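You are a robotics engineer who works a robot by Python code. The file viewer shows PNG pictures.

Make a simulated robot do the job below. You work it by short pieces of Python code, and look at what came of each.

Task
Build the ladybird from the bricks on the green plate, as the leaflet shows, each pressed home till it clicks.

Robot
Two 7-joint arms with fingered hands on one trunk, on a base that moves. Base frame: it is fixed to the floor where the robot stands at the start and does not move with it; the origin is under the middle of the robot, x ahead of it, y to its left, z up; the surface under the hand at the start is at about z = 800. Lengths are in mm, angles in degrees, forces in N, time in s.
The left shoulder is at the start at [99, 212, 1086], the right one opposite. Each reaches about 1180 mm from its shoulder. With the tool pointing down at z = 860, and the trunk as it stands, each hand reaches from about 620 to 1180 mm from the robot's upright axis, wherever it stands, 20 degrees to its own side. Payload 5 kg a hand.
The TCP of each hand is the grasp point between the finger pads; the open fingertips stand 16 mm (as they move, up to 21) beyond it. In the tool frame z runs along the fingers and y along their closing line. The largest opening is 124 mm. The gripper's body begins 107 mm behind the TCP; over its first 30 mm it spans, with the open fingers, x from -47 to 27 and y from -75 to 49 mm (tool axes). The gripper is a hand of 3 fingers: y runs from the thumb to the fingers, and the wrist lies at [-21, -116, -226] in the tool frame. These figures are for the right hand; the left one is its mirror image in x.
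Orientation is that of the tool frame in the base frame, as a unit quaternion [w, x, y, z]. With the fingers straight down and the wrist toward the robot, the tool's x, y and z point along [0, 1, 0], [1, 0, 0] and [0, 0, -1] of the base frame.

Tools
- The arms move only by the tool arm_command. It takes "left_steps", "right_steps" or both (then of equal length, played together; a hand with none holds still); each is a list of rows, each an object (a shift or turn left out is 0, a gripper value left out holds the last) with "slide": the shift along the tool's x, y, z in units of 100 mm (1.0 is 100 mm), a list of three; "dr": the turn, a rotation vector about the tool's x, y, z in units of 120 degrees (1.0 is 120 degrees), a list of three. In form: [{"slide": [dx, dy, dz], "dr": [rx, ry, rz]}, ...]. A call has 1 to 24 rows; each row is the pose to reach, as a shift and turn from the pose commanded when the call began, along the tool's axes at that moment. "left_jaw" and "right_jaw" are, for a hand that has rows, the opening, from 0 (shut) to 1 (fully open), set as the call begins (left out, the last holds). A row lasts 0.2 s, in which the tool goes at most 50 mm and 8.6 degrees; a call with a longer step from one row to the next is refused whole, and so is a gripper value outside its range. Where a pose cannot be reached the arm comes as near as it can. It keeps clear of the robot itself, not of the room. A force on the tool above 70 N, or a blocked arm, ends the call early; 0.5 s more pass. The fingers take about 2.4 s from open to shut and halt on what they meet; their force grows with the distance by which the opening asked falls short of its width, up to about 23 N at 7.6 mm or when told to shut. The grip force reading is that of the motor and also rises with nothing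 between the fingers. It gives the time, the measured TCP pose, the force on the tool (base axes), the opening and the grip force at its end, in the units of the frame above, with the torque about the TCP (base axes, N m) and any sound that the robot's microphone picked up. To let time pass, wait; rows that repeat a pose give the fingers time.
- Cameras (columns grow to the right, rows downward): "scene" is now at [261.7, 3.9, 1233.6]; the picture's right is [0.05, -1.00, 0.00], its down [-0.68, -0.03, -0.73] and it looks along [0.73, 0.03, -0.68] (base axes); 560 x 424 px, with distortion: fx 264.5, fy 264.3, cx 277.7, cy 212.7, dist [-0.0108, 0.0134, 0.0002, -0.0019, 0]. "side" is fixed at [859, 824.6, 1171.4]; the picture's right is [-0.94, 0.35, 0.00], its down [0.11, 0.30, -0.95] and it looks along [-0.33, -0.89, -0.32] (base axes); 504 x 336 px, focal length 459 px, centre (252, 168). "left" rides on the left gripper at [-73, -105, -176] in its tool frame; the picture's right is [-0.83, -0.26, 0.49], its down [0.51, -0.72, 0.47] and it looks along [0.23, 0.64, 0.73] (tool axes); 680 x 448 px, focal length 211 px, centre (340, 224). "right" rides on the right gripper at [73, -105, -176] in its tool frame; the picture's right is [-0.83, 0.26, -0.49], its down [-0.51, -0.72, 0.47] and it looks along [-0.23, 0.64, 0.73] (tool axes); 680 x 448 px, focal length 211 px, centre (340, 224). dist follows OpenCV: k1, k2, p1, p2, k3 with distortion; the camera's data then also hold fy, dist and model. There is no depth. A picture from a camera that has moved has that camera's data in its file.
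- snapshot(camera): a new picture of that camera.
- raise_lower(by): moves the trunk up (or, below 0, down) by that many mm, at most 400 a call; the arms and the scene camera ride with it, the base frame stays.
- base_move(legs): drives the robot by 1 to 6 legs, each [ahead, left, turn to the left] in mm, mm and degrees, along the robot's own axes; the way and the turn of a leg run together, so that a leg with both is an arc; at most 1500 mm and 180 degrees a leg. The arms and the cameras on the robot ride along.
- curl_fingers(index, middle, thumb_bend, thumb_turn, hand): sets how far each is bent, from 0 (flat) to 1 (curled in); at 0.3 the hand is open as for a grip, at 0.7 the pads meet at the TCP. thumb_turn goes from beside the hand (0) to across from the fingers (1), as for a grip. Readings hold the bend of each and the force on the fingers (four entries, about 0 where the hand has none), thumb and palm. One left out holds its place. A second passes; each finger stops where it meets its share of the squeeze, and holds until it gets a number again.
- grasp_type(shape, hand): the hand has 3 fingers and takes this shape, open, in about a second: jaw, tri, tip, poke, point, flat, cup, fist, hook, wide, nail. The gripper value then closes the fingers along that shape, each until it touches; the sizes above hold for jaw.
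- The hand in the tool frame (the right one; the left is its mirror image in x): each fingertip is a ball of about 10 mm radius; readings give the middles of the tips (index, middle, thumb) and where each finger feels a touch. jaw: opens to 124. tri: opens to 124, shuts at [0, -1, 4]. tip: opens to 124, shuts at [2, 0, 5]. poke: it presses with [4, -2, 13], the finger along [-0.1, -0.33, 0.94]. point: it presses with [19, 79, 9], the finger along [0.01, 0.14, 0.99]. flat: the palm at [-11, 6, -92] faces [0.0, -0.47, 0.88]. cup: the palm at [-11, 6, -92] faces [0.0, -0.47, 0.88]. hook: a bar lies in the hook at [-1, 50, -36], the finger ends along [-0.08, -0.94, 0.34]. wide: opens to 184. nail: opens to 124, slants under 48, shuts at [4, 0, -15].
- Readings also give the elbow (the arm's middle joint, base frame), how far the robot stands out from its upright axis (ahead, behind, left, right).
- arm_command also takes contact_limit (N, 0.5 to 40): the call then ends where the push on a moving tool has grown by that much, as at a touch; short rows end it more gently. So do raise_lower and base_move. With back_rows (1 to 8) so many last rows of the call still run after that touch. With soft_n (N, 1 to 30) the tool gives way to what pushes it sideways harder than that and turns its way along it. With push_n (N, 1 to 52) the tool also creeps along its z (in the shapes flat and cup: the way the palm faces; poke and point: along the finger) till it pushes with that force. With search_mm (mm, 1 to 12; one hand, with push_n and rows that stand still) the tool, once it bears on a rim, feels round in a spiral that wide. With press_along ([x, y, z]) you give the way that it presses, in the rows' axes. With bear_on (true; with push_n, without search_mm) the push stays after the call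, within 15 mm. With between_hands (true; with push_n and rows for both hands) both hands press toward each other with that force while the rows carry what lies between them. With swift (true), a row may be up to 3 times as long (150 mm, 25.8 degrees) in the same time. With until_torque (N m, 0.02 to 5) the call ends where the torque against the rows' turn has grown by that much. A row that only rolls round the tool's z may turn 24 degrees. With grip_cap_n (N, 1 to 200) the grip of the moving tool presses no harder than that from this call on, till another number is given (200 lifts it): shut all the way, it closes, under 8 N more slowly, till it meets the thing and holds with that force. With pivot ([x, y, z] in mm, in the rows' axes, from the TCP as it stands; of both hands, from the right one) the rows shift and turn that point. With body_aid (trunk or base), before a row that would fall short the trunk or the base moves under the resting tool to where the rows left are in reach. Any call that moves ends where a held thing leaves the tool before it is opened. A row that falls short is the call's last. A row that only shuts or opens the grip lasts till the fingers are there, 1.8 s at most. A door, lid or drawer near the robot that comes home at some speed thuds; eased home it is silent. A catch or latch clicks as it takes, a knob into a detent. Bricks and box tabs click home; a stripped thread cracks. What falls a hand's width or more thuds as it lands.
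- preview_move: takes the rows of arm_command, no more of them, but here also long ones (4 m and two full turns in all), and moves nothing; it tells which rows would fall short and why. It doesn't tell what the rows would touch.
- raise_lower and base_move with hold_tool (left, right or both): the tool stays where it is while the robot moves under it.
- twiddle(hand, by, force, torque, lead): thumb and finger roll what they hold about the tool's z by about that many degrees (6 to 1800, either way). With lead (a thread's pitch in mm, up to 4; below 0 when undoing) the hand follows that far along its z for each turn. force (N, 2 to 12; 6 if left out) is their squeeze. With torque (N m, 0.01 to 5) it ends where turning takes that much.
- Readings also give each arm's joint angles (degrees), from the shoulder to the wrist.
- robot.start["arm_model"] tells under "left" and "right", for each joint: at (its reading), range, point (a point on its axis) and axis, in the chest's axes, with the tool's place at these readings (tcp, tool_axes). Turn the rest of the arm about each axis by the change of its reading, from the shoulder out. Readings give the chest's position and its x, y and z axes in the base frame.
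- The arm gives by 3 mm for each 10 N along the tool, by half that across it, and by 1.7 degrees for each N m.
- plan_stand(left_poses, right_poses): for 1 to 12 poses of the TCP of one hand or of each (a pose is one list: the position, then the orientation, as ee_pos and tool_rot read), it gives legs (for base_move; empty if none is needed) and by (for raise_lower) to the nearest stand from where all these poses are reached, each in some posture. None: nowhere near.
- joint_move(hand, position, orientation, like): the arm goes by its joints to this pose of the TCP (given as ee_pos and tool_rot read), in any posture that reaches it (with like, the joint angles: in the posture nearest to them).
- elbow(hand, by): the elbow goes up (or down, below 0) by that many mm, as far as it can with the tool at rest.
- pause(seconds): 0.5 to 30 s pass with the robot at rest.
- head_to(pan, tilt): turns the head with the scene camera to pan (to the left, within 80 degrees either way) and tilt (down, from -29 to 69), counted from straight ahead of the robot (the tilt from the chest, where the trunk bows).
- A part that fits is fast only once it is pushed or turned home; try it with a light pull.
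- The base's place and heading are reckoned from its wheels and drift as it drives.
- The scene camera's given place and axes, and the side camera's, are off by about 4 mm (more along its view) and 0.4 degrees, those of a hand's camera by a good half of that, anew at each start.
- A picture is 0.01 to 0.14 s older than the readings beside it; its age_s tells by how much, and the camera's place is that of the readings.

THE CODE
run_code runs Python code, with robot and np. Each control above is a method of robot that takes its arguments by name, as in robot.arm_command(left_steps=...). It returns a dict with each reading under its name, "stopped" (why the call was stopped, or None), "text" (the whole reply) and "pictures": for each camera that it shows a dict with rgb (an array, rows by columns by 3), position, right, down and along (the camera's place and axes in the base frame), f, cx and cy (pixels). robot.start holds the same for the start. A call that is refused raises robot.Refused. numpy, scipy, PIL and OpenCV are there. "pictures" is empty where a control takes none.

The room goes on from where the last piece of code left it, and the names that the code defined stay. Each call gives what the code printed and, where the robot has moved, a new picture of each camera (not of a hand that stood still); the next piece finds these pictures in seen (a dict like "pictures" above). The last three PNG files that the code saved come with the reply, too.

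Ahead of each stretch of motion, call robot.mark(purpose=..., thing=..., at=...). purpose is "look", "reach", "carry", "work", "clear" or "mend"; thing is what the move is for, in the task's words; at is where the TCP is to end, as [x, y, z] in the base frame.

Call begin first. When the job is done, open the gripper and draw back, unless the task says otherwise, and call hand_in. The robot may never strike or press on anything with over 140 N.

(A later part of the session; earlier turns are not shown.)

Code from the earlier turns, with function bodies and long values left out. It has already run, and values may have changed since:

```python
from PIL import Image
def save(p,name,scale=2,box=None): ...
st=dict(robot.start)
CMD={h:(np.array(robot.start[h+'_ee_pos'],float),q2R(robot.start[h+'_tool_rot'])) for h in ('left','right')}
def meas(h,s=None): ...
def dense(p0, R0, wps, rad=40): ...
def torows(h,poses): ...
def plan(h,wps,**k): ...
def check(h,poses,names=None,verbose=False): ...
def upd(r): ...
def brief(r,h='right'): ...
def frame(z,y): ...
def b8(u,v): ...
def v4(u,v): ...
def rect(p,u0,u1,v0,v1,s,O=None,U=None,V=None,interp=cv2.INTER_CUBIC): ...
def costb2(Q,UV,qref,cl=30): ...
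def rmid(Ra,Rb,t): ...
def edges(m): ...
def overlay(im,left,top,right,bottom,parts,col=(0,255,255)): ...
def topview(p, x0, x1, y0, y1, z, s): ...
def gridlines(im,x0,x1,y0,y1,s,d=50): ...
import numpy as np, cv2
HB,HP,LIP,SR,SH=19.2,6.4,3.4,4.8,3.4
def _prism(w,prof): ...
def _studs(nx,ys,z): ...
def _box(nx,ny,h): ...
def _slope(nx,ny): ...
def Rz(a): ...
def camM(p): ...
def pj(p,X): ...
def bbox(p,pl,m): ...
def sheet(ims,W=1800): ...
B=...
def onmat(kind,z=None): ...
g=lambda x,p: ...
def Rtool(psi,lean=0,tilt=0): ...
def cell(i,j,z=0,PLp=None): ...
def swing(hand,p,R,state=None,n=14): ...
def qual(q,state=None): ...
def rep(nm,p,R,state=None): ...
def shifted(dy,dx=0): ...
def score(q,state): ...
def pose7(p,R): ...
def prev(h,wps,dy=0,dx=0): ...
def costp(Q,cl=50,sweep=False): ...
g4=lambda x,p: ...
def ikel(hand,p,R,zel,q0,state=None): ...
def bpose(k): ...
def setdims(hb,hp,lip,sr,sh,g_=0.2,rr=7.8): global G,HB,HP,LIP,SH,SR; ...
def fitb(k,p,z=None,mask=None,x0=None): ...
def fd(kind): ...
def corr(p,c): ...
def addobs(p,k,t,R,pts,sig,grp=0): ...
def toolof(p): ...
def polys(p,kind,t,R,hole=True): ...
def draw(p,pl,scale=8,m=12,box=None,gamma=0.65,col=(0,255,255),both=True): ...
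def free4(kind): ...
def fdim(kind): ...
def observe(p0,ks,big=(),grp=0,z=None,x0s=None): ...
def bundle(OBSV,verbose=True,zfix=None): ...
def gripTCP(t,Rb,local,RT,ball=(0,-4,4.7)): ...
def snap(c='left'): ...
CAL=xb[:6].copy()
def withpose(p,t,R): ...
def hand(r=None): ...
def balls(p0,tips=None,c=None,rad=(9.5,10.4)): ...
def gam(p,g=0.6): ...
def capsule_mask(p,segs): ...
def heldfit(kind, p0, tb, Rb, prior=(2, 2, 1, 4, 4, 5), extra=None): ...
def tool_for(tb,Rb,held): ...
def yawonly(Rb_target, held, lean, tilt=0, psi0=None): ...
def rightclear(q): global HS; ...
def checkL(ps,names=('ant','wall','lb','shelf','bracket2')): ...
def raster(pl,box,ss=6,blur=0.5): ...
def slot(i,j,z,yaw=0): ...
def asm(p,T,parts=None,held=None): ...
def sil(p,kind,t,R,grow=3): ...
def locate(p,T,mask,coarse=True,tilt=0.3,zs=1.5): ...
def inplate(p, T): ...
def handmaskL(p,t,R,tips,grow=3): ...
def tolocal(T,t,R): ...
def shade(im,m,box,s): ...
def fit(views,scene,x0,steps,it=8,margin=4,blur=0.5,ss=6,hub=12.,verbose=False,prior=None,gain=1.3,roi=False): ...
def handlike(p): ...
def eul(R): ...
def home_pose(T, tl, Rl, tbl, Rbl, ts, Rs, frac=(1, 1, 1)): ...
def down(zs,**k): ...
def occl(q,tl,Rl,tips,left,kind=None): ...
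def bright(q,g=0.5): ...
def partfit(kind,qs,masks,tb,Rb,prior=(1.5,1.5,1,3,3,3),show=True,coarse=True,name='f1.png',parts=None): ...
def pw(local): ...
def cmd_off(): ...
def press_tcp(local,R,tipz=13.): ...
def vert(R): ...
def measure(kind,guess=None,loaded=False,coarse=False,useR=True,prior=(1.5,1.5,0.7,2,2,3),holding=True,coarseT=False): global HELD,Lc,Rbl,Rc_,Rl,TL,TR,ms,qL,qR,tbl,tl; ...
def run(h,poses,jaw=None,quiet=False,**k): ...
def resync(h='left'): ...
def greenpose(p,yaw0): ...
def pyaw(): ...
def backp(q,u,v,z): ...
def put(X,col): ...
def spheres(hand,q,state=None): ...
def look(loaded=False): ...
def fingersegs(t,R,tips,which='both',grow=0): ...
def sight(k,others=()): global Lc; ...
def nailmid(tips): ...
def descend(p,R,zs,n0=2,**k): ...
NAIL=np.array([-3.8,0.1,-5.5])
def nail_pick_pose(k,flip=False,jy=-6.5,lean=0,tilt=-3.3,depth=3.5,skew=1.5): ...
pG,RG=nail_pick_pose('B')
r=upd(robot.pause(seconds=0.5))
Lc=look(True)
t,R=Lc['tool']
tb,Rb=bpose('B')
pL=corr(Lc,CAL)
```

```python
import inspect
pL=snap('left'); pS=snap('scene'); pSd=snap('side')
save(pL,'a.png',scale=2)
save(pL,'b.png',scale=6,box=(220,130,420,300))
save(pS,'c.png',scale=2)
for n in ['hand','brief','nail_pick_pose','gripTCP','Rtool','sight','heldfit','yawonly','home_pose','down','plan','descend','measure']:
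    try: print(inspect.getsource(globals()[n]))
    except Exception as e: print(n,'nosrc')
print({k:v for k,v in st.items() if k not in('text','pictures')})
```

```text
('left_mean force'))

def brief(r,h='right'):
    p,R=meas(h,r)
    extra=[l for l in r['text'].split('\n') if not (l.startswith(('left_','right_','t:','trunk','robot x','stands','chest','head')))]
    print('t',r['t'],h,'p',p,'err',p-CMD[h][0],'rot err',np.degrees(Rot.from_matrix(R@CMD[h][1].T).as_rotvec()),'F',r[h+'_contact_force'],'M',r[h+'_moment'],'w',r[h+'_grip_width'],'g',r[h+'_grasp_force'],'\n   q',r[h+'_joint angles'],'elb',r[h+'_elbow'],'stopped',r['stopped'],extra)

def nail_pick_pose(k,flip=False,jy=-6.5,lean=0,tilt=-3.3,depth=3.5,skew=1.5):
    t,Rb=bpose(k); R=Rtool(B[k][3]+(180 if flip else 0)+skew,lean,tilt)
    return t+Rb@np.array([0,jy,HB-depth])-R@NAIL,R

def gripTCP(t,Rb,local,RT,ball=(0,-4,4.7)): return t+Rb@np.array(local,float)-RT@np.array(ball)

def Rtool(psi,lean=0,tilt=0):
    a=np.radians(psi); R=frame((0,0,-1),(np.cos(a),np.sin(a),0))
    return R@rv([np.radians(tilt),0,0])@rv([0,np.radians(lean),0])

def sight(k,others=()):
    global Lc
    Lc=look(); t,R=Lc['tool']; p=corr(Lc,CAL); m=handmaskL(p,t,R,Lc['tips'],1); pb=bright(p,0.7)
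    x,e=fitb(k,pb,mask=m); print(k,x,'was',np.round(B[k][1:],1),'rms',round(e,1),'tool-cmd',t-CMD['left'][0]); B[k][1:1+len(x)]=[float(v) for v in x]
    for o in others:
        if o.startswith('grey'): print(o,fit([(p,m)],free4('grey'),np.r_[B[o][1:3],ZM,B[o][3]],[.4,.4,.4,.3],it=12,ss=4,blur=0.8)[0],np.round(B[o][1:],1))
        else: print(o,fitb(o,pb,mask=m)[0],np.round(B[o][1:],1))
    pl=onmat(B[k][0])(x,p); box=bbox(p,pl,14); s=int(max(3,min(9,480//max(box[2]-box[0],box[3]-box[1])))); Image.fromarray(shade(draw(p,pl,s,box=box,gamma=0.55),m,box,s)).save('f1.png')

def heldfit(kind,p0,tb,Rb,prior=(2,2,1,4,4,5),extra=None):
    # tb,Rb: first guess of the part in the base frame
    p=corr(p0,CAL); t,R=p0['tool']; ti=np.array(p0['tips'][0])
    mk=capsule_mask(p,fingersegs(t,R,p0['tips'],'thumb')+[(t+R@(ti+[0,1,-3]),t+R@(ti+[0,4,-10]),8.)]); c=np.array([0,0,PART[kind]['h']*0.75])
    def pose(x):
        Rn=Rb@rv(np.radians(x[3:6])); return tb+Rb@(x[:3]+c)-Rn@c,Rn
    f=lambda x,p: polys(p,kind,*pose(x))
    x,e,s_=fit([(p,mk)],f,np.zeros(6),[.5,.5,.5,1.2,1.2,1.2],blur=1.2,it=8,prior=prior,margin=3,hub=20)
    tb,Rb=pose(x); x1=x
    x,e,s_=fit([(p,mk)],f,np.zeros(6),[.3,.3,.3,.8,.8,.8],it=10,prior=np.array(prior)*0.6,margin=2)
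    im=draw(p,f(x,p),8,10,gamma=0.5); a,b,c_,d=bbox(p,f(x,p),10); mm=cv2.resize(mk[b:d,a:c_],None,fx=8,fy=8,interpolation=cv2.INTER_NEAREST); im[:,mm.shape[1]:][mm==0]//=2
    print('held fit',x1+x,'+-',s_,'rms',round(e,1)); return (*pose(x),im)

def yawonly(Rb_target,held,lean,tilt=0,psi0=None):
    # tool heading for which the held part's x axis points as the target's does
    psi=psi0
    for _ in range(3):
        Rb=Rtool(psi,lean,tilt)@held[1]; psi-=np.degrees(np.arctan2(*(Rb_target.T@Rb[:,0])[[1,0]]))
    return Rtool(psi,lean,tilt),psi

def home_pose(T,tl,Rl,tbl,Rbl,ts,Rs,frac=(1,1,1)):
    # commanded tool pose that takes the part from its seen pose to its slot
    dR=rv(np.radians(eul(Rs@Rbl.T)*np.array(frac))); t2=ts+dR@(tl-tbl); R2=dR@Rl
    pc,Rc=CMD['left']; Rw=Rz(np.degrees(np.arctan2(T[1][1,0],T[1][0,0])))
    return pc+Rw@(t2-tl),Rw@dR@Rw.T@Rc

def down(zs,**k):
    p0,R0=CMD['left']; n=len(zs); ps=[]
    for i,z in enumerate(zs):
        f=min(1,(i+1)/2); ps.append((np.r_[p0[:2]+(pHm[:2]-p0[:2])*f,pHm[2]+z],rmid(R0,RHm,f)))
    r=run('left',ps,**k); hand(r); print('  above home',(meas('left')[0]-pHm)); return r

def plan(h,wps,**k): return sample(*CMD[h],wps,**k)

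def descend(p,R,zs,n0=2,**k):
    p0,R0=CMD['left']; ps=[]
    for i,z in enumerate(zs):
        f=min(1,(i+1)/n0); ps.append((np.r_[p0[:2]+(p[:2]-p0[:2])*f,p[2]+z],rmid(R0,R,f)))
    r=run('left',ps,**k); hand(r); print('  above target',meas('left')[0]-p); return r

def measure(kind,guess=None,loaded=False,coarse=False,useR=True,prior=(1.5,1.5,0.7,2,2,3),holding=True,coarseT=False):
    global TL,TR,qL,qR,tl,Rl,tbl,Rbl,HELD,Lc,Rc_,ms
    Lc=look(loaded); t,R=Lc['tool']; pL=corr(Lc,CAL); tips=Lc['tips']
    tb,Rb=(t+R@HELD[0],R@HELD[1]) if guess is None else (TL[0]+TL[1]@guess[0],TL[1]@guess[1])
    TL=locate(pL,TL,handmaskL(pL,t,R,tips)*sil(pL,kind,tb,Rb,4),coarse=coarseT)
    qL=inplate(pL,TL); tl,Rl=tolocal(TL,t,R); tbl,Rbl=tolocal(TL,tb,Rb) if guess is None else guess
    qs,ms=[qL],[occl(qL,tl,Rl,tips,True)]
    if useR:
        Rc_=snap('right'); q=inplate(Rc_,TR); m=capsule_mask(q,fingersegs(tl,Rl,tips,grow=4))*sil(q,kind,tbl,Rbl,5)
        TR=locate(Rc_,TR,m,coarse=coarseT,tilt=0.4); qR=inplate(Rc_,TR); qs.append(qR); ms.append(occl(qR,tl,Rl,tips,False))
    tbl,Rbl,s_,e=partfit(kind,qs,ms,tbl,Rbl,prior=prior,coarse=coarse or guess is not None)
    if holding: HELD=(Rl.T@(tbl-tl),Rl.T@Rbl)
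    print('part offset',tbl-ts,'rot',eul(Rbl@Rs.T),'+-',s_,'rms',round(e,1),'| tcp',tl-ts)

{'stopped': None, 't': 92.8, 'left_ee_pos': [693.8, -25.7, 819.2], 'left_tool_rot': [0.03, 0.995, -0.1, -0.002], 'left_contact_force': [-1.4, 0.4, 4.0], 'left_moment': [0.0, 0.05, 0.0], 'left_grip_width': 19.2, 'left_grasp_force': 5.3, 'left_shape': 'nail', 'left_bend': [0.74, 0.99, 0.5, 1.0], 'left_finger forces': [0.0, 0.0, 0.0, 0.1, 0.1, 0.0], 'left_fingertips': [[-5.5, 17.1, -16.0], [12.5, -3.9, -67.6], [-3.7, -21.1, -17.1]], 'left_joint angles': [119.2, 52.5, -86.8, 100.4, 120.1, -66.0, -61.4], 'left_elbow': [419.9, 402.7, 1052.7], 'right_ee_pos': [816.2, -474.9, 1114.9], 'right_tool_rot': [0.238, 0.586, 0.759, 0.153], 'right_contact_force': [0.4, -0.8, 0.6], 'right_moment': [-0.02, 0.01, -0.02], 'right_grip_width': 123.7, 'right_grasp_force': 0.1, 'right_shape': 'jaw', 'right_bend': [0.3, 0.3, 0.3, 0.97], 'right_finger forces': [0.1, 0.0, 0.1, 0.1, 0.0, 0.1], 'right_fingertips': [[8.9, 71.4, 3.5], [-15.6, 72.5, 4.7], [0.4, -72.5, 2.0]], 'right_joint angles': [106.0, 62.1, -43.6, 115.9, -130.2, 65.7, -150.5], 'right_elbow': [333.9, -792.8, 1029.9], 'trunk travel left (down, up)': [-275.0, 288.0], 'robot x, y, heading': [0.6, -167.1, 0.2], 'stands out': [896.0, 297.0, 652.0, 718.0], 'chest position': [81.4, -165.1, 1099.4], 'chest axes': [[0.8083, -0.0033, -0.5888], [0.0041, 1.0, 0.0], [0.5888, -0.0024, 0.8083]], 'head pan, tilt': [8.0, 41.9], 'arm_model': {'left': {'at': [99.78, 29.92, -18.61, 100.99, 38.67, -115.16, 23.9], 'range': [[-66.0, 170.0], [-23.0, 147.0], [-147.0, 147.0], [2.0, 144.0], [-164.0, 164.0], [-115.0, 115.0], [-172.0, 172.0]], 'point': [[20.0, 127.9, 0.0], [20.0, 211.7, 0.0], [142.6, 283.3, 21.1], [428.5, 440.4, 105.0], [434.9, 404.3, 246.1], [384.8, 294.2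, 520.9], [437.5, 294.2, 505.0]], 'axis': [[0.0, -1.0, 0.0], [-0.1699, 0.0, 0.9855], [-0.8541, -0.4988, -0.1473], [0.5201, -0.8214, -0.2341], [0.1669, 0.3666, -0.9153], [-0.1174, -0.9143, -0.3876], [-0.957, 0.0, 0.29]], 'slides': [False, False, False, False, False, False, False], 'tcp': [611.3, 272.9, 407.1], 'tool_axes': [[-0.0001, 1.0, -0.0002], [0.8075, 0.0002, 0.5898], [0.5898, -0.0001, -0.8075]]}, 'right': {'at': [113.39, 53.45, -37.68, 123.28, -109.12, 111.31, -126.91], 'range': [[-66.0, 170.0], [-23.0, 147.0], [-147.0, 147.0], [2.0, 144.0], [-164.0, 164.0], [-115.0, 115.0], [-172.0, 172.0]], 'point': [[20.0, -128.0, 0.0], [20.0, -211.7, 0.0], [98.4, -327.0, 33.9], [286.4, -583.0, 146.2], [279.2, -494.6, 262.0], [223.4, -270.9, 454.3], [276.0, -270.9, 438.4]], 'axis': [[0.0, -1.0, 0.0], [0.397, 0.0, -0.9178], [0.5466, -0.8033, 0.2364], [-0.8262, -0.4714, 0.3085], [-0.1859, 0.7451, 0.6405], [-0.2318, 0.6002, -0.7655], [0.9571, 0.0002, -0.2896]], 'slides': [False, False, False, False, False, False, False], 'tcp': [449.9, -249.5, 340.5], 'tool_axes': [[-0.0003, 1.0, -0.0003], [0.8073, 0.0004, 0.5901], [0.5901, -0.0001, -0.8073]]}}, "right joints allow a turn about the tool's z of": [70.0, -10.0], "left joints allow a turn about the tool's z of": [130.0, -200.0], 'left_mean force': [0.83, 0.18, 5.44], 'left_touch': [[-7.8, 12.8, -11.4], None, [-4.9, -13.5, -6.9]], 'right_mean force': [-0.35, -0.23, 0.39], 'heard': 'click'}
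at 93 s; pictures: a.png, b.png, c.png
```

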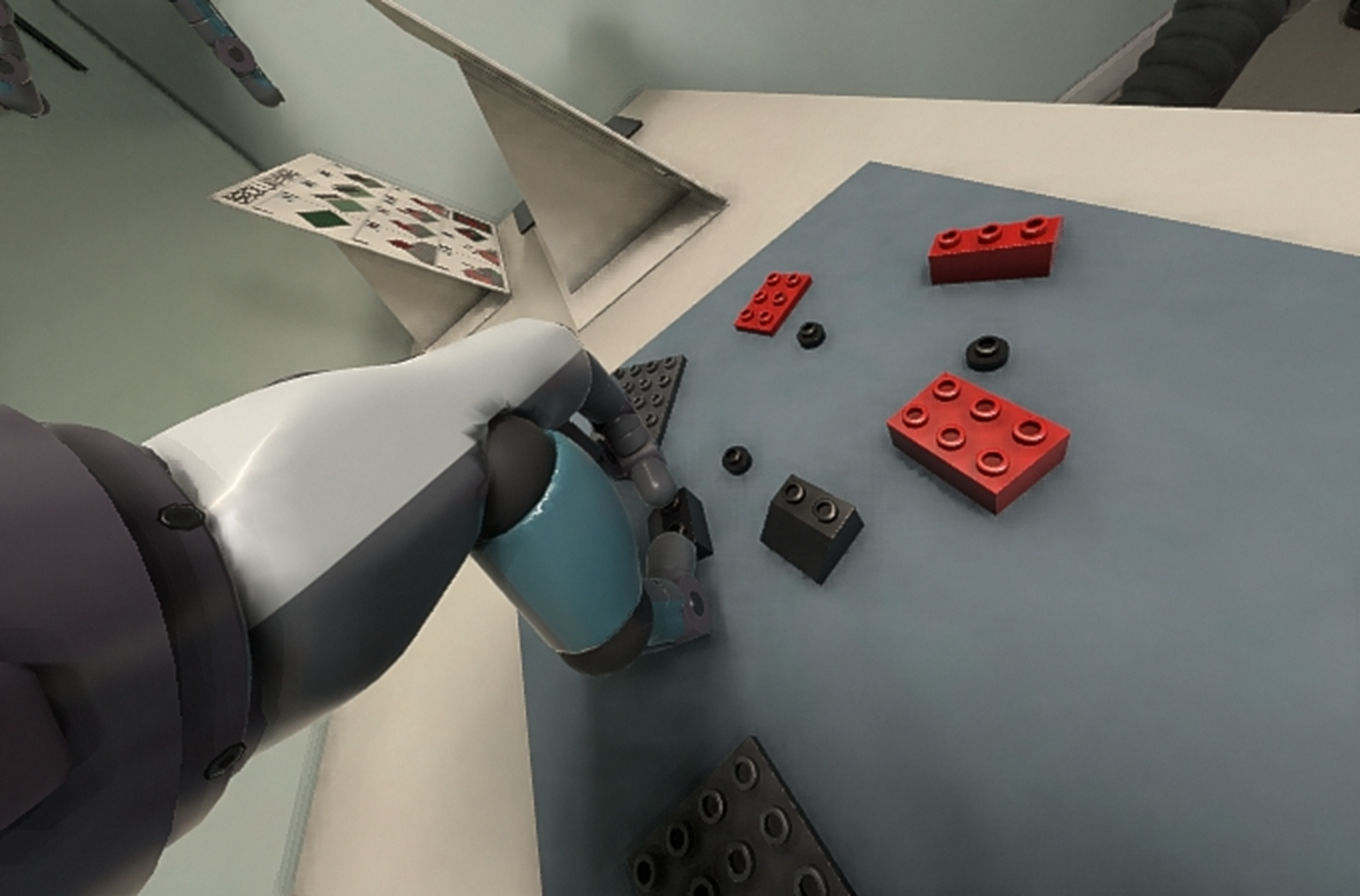

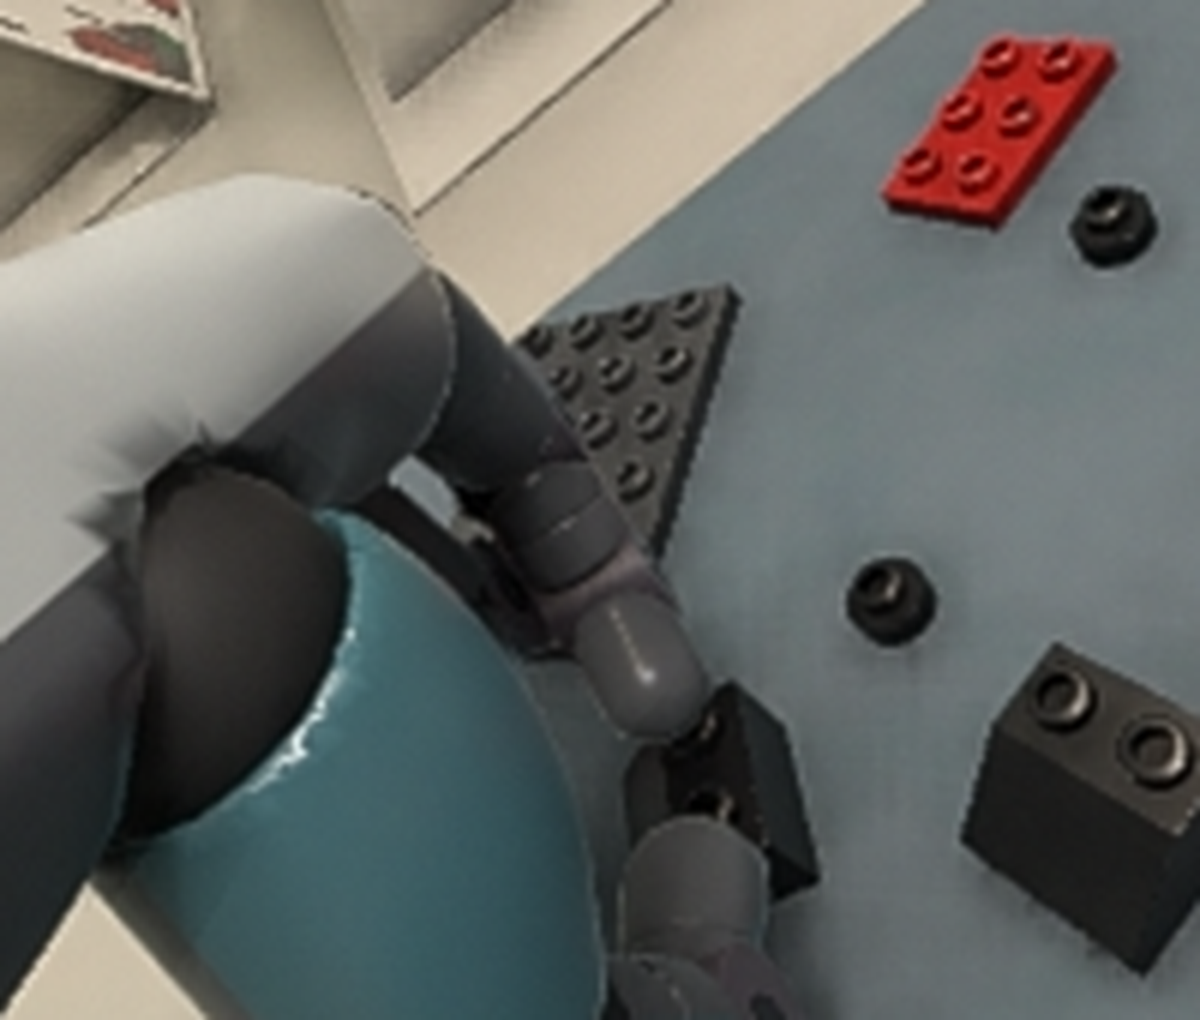

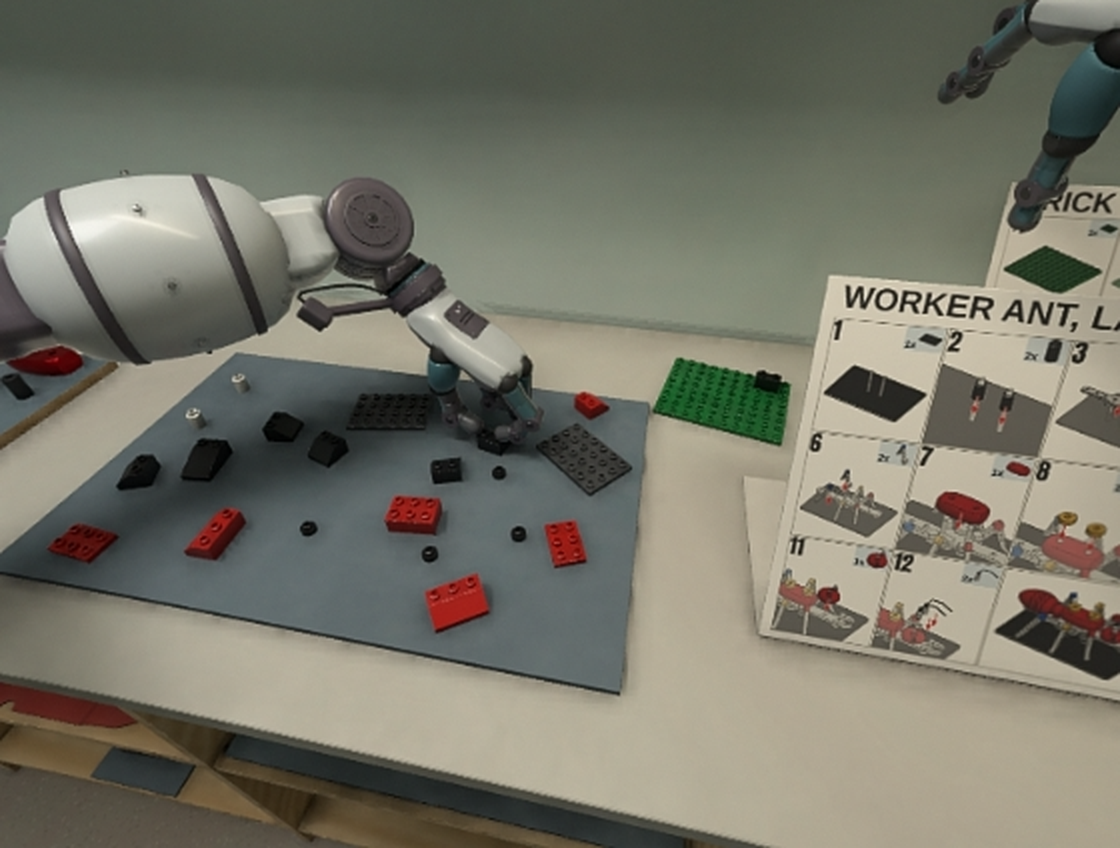

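```python
p0,R0=CMD['left']
robot.mark(purpose='carry',thing='leg 2 (black slope)',at=[float(v) for v in p0+[0,0,24]])
r=run('left',[(p0+[0,0,z],R0) for z in (3,8,16,24)])
hand(r)
pL=snap('left'); save(pL,'b.png',scale=6,box=(240,170,420,330))
```

```text
t 94.1 left p [692.3 -25.8 839.6] err [-0.12 -0.12 -1.6 ] rot err [-0.05 -0.1   0.17] F [-0.6, 0.4, 0.2] M [0.03, 0.03, -0.02] w 11.3 g 2.9 
   q [121.5, 52.7, -87.0, 100.9, 121.3, -67.0, -60.4] elb [420.8, 401.3, 1062.4] stopped None ["left joints allow a turn about the tool's z of: [130.0, -200.0]"]
  tips [-4.1, 14.4, -14.7] [-2.8, -17.0, -17.1] touch [[-7.3, 12.3, -7.0], None, [-7.3, -10.3, -6.3]] ff [5.5, 0.1, 0.0, 0.0, 1.5, 0.0] meanF None
at 94 s; pictures: scene, left, side, b.png
```

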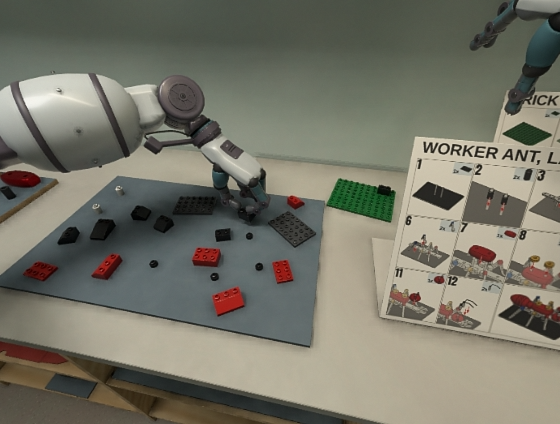

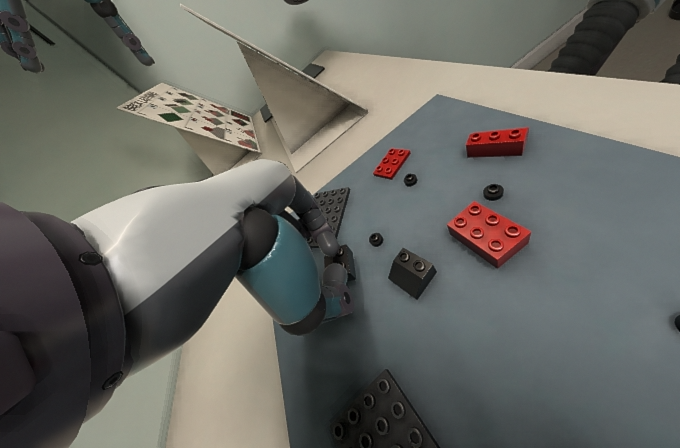

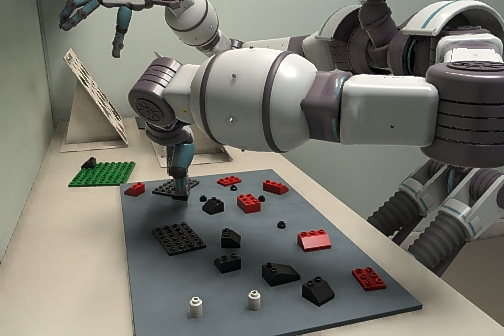

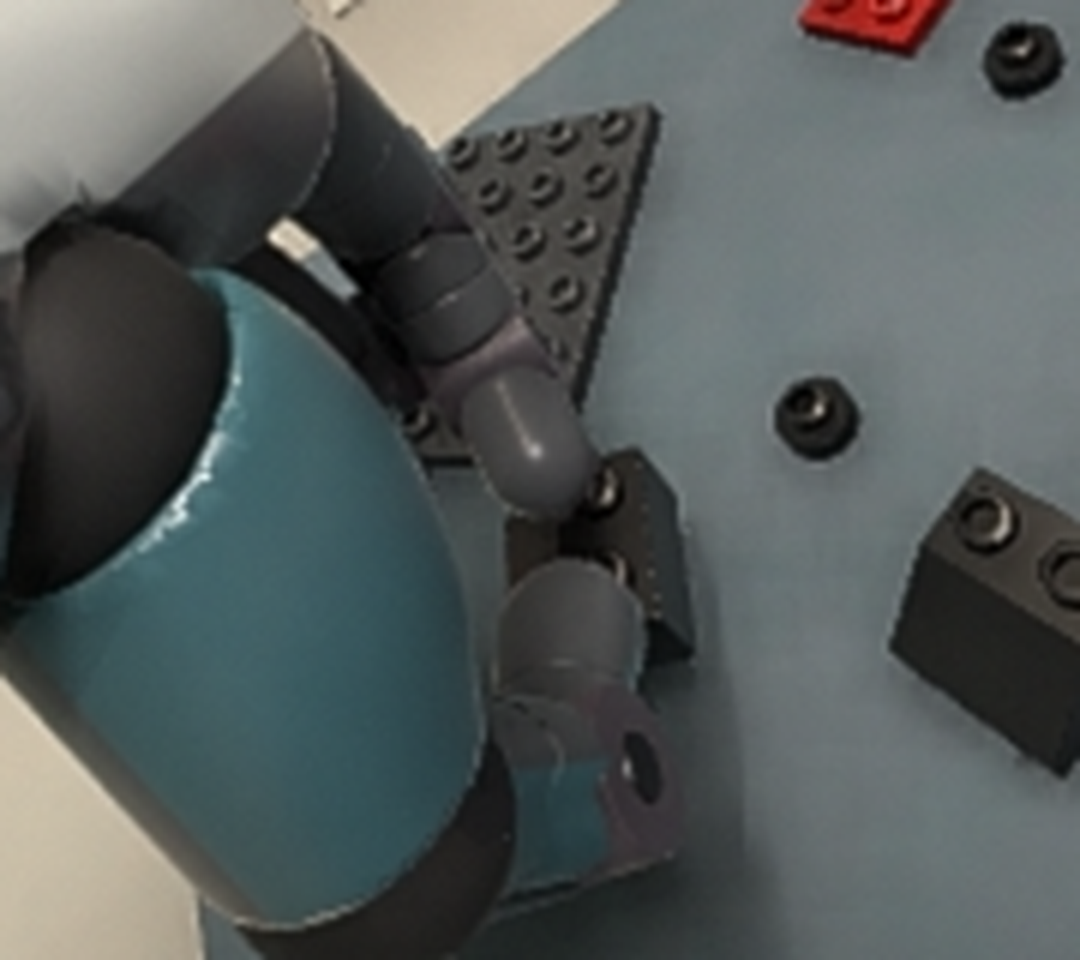

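```python
Lc=look(); t,R=Lc['tool']
tb,Rb=bpose('B'); tb=tb+[0,0,21]
tb,Rb,im=heldfit('leg',Lc,tb,Rb,prior=(4,4,6,10,10,10))
print(tb,eul(Rb), 'in tool',R.T@(tb-t))
Image.fromarray(im).save('a.png')
pS=snap('scene'); save(pS,'b.png',scale=10,box=(205,170,295,250))
pSd=snap('side'); save(pSd,'c.png',scale=10,box=(145,155,235,235))
print(Lc['tips'],Lc.keys())
```

```text
held fit [ 1.66 -2.01 -1.04  6.5  -2.93 -9.03] +- [0.26 0.19 0.39 0.37 0.55 0.4 ] rms 5.9
[693.58 -29.06 827.49] [   1.96   -8.67 -111.77] in tool [ 1.84  2.34 12.68]
[[-4.1, 14.4, -14.7], [12.8, -3.8, -66.2], [-2.8, -17.0, -17.1]] dict_keys(['position', 'right', 'down', 'along', 'f', 'cx', 'cy', 'age_s', 'rgb', '_R', 'tool', 'tips'])
at 94 s; pictures: a.png, b.png, c.png
```

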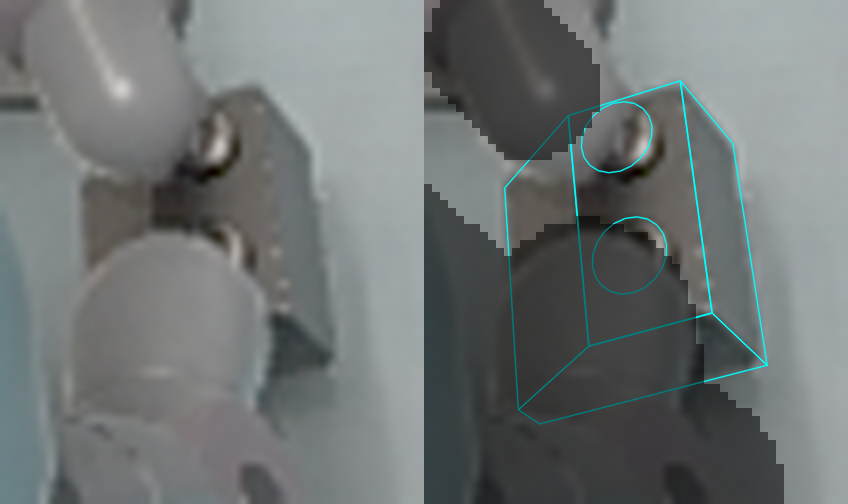

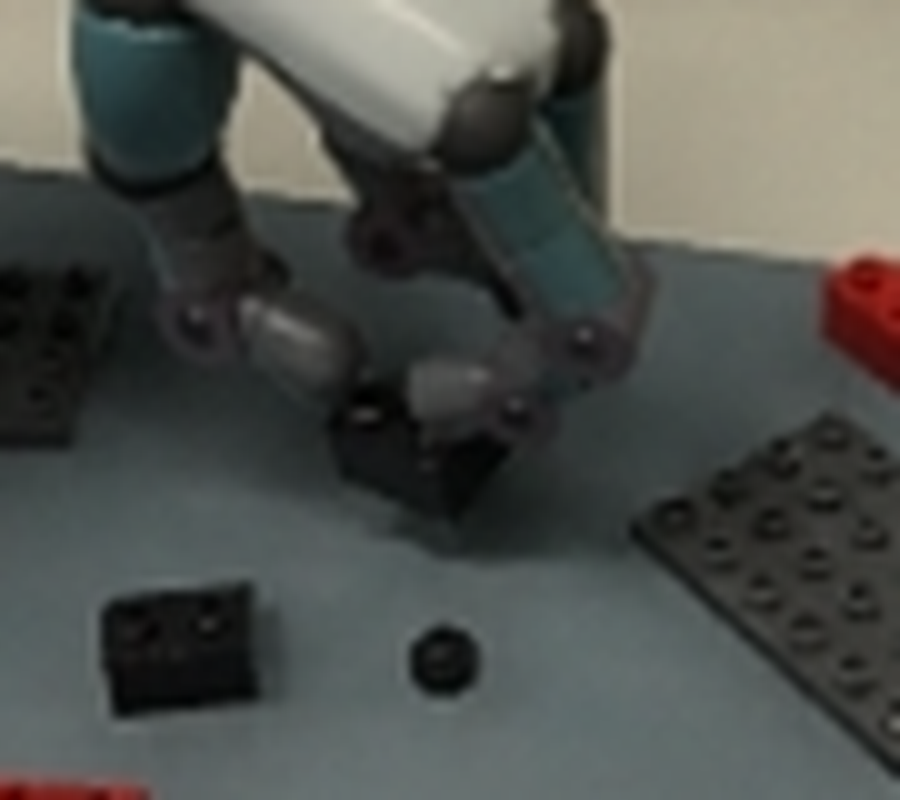

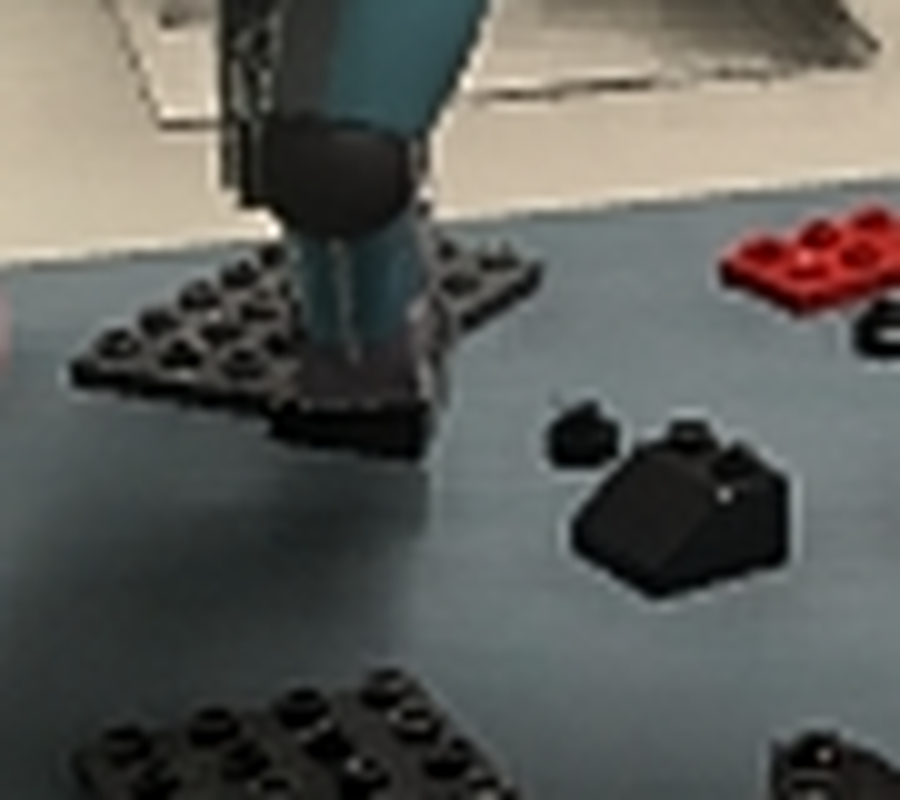

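```python
p0,R0=CMD['left']
robot.mark(purpose='mend',thing='leg 2 (black slope)',at=[float(p0[0]),float(p0[1]),822.0])
r=run('left',[(np.r_[p0[:2],z],R0) for z in (834,827,823.5,822)])
hand(r)
r=run('left',[CMD['left']],jaw=0.30)
hand(r)
B['B'][1:]=[694.,-28.,-111.]
sight('B')
```

```text
t 95.6 left p [691.8 -25.7 821.8] err [0. 0. 0.] rot err [0. 0. 0.] F [-0.2, 0.4, 1.2] M [0.02, 0.02, -0.02] w 0.0 g 3.8 
   q [119.9, 52.6, -87.0, 100.7, 120.4, -66.1, -61.1] elb [419.2, 401.8, 1055.6] stopped stopped in row 4 (left hand): the held thing left the tool; the commanded pose is now the measured one ["left joints allow a turn about the tool's z of: [130.0, -200.0]", 'stopped in row 4 (left hand): the held thing left the tool; the commanded pose is now the measured one']
  tips [-5.8, 7.8, -13.7] [-2.4, -11.7, -16.3] touch None ff [0.0, 0.1, 0.0, 0.0, 0.1, 0.0] meanF None
t 96.5 left p [693.8 -24.7 821.7] err [ 2.   1.  -0.1] rot err [0. 0. 0.] F [-0.4, -0.1, 0.5] M [-0.02, -0.02, 0.0] w 36.4 g 0.1 
   q [119.9, 52.6, -87.0, 100.8, 120.3, -66.1, -61.1] elb [419.2, 401.8, 1055.6] stopped None ["left joints allow a turn about the tool's z of: [130.0, -200.0]"]
  tips [-4.2, 27.8, -15.3] [-2.8, -28.9, -15.4] touch None ff [0.1, 0.0, 0.0, 0.1, 0.0, 0.1] meanF [0.22, -0.09, 0.22]
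B [ 692.23  -31.41 -142.73] was [ 694.  -28. -111.] rms 7.4 tool-cmd [ 1.11  0.69 -0.43]
at 97 s; pictures: scene, left, side, f1.png
```

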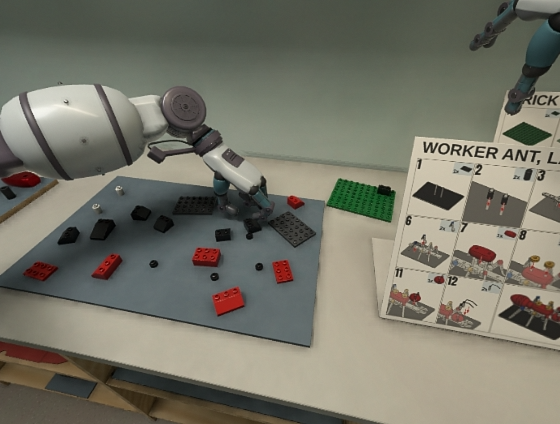

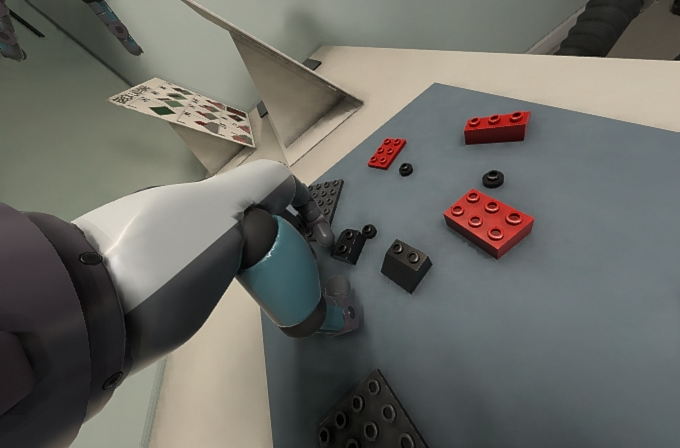

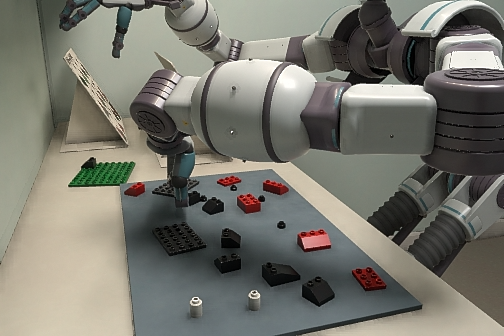

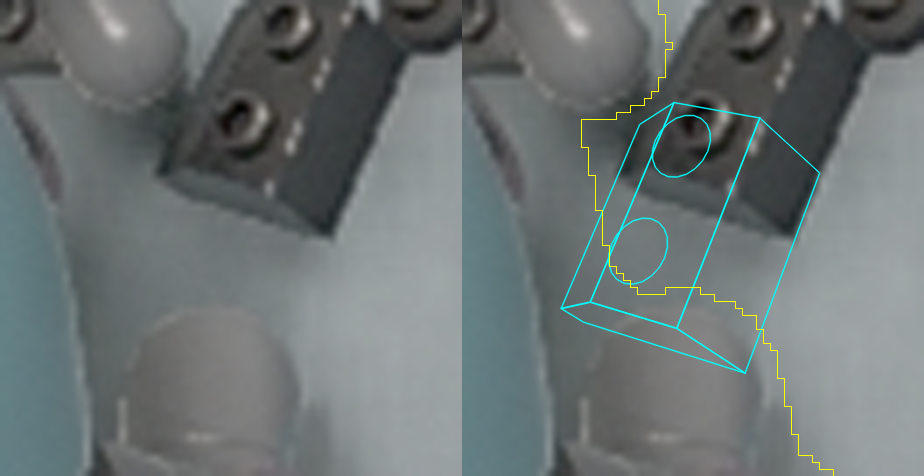

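```python
B['B'][1:]=[678.,-50.,-141.]
sight('B',others=('spot1','C'))
sight('B')
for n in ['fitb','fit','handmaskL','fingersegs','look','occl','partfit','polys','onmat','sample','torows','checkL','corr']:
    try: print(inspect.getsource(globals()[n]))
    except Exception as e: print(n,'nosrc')
```

```text
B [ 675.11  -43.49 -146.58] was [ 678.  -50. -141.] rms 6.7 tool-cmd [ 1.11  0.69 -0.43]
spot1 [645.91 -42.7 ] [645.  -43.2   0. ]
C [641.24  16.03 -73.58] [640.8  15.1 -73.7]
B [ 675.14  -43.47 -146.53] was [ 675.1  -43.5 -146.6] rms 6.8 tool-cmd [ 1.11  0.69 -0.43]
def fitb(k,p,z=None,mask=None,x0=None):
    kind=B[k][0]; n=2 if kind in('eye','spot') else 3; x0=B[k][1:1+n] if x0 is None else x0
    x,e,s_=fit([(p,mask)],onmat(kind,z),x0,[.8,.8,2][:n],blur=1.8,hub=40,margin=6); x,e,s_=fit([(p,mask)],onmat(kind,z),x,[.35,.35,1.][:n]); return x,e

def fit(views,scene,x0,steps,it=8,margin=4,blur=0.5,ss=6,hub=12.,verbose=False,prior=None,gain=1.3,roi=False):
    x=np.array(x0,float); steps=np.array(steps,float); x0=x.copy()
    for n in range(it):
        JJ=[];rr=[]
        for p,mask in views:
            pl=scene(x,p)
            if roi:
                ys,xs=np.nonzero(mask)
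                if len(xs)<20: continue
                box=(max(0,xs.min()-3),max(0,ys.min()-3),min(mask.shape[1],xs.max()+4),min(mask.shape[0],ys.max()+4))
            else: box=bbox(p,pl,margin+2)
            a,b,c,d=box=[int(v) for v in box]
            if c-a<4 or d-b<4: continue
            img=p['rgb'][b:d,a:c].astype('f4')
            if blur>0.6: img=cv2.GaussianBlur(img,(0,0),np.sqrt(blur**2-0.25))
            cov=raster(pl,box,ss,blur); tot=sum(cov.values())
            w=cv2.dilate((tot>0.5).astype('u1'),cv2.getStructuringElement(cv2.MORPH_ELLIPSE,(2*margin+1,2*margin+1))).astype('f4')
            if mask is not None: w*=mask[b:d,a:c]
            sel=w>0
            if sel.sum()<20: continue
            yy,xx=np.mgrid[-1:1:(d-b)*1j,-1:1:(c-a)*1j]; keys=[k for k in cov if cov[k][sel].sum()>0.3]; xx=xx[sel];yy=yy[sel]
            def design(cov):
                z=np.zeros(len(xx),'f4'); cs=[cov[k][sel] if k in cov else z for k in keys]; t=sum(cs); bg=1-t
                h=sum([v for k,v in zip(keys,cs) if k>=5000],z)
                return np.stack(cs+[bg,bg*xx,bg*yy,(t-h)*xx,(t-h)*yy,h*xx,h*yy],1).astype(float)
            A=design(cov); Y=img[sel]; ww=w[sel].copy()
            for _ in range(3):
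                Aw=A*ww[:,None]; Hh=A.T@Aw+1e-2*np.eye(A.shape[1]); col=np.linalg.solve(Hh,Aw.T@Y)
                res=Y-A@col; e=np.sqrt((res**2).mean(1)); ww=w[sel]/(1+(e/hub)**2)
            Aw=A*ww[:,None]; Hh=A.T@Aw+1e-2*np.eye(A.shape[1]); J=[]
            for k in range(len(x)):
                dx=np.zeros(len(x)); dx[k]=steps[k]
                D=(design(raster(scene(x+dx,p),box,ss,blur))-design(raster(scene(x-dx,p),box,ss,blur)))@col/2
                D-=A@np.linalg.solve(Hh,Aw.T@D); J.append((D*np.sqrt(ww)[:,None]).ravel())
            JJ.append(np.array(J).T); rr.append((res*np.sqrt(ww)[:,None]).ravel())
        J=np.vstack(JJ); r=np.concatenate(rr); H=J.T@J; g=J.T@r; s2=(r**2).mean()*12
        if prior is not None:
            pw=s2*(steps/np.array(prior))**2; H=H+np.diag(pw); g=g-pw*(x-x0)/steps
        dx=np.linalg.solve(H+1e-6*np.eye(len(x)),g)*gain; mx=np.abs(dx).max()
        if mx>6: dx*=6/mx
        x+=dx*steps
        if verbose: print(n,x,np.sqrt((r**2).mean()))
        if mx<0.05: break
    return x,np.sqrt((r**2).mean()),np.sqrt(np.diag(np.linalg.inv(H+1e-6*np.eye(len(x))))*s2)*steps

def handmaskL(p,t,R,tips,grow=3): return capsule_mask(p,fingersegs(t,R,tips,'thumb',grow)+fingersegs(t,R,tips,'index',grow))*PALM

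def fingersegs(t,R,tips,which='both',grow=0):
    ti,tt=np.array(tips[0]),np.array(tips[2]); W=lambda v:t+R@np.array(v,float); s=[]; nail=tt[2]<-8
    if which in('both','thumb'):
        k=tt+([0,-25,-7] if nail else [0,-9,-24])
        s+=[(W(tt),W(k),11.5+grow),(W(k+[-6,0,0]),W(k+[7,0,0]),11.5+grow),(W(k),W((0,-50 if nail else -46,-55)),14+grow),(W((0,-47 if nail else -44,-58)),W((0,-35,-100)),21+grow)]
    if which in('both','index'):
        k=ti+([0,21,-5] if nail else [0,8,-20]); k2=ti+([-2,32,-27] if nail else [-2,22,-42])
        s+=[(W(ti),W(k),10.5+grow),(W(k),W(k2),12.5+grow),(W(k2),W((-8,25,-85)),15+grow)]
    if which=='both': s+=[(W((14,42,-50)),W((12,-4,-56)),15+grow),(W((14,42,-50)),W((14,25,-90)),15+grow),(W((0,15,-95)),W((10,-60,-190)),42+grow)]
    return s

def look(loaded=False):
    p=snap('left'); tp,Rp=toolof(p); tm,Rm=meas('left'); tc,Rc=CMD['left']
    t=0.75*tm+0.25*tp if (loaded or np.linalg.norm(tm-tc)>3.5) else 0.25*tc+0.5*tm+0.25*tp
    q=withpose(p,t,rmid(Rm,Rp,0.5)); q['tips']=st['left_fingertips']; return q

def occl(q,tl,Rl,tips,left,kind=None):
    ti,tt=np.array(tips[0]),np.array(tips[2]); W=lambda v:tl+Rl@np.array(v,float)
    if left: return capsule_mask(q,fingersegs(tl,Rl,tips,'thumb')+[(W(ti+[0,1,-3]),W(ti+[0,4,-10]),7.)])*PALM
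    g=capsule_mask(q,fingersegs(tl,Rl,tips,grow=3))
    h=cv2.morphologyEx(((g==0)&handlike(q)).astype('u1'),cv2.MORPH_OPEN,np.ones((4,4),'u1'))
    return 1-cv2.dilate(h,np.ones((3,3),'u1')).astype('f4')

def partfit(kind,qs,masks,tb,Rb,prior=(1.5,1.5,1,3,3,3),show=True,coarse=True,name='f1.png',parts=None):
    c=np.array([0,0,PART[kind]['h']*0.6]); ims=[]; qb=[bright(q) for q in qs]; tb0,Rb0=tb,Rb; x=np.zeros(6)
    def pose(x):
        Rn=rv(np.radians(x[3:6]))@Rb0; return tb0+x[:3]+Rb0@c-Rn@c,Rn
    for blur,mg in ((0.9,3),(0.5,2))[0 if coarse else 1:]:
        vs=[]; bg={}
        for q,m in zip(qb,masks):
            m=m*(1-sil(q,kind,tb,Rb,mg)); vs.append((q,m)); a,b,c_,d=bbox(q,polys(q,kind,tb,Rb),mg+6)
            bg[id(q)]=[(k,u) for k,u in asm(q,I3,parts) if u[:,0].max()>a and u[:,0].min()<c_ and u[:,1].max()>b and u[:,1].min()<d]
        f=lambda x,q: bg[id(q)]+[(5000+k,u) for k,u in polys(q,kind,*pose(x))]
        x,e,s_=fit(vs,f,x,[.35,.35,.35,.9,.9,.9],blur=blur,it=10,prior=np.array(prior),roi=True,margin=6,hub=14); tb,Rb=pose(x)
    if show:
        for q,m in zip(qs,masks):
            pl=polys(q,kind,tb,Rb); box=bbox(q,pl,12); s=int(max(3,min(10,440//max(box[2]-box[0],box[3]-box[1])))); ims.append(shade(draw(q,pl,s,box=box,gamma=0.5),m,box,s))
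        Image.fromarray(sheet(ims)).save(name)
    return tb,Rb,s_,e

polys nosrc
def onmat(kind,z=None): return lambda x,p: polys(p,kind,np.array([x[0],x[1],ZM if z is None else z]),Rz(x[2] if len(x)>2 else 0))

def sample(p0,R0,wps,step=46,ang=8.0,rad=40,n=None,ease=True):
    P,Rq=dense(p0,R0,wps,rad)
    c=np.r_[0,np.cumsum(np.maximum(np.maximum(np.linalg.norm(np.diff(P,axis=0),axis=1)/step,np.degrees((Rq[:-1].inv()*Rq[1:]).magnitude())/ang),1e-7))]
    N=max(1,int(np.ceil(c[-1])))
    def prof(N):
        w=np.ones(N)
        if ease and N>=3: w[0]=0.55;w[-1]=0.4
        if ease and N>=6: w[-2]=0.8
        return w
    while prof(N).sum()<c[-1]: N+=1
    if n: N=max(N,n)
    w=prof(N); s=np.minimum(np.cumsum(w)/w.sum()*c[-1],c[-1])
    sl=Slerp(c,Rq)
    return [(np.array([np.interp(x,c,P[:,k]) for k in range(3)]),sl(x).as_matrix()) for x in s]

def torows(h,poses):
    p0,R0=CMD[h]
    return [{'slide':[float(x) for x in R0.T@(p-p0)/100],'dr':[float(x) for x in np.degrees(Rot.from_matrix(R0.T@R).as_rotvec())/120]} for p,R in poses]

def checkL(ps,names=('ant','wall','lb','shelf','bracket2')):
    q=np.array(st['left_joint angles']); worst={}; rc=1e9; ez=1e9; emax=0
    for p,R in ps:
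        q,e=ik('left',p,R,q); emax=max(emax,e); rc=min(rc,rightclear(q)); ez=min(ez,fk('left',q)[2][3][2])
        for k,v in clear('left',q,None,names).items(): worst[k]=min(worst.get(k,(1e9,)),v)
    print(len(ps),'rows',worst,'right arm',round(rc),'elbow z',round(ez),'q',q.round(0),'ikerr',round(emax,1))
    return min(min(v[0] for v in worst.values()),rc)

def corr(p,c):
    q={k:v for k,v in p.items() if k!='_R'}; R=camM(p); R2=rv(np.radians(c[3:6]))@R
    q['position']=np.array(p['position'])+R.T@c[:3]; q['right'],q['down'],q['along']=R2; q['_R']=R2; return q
at 97 s; pictures: f1.png
```

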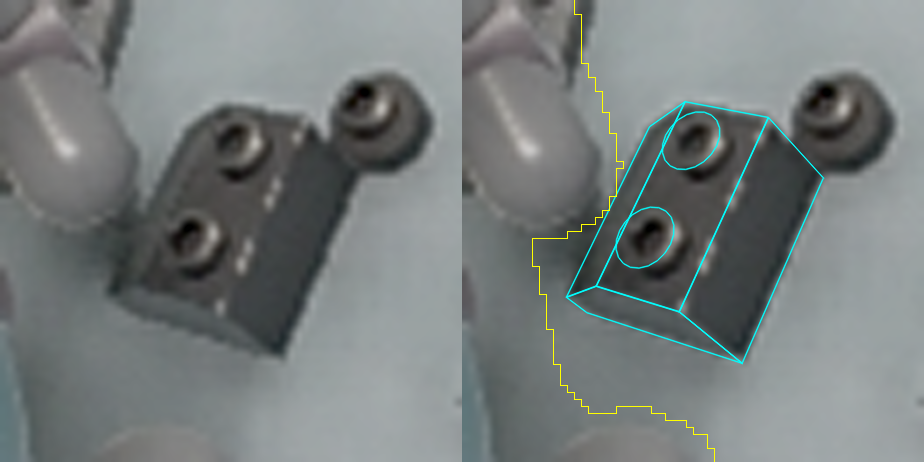

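```python
CMD['left']=(meas('left')[0],CMD['left'][1])
pG,RG=nail_pick_pose('B',jy=-5,depth=6.0)
print(pG)
p0,R0=CMD['left']
ps=plan('left',[(p0+[0,0,12],R0,6),(pG+[0,0,19],RG,6),(pG+[0,0,10],RG)],step=20)
c=checkL(ps)
robot.mark(purpose='mend',thing='leg 2 (black slope)',at=[float(v) for v in pG])
if c>10:
    r=run('left',ps,jaw=0.31); hand(r)
    sight('B')
```

```text
[674.38 -42.54 814.7 ]
8 rows {'ant': (211, 2), 'lb': (448, 2), 'wall': (157, 10), 'shelf': (243, 14), 'bracket2': (138, 10)} right arm 383 elbow z 1048 q [120.  41. -86.  92. 126. -93. -94.] ikerr 0.1
t 98.6 left p [673.4 -42.8 825.7] err [-0.98 -0.26  1.  ] rot err [ 0.14 -0.11  0.11] F [-0.4, 0.6, -0.7] M [-0.02, 0.01, 0.03] w 37.8 g 0.1 
   q [120.1, 41.2, -85.9, 91.8, 125.4, -92.8, -93.1] elb [485.2, 332.6, 1047.6] stopped None ["left joints allow a turn about the tool's z of: [90.0, -240.0]"]
  tips [-4.4, 28.8, -13.2] [-2.1, -30.1, -15.7] touch None ff [0.0, 0.1, 0.0, 0.0, 0.0, 0.0] meanF None
B [ 672.2   -43.62 -151.56] was [ 675.1  -43.5 -146.5] rms 7.1 tool-cmd [-0.76 -0.42  0.26]
at 99 s; pictures: scene, left, side, f1.png
```

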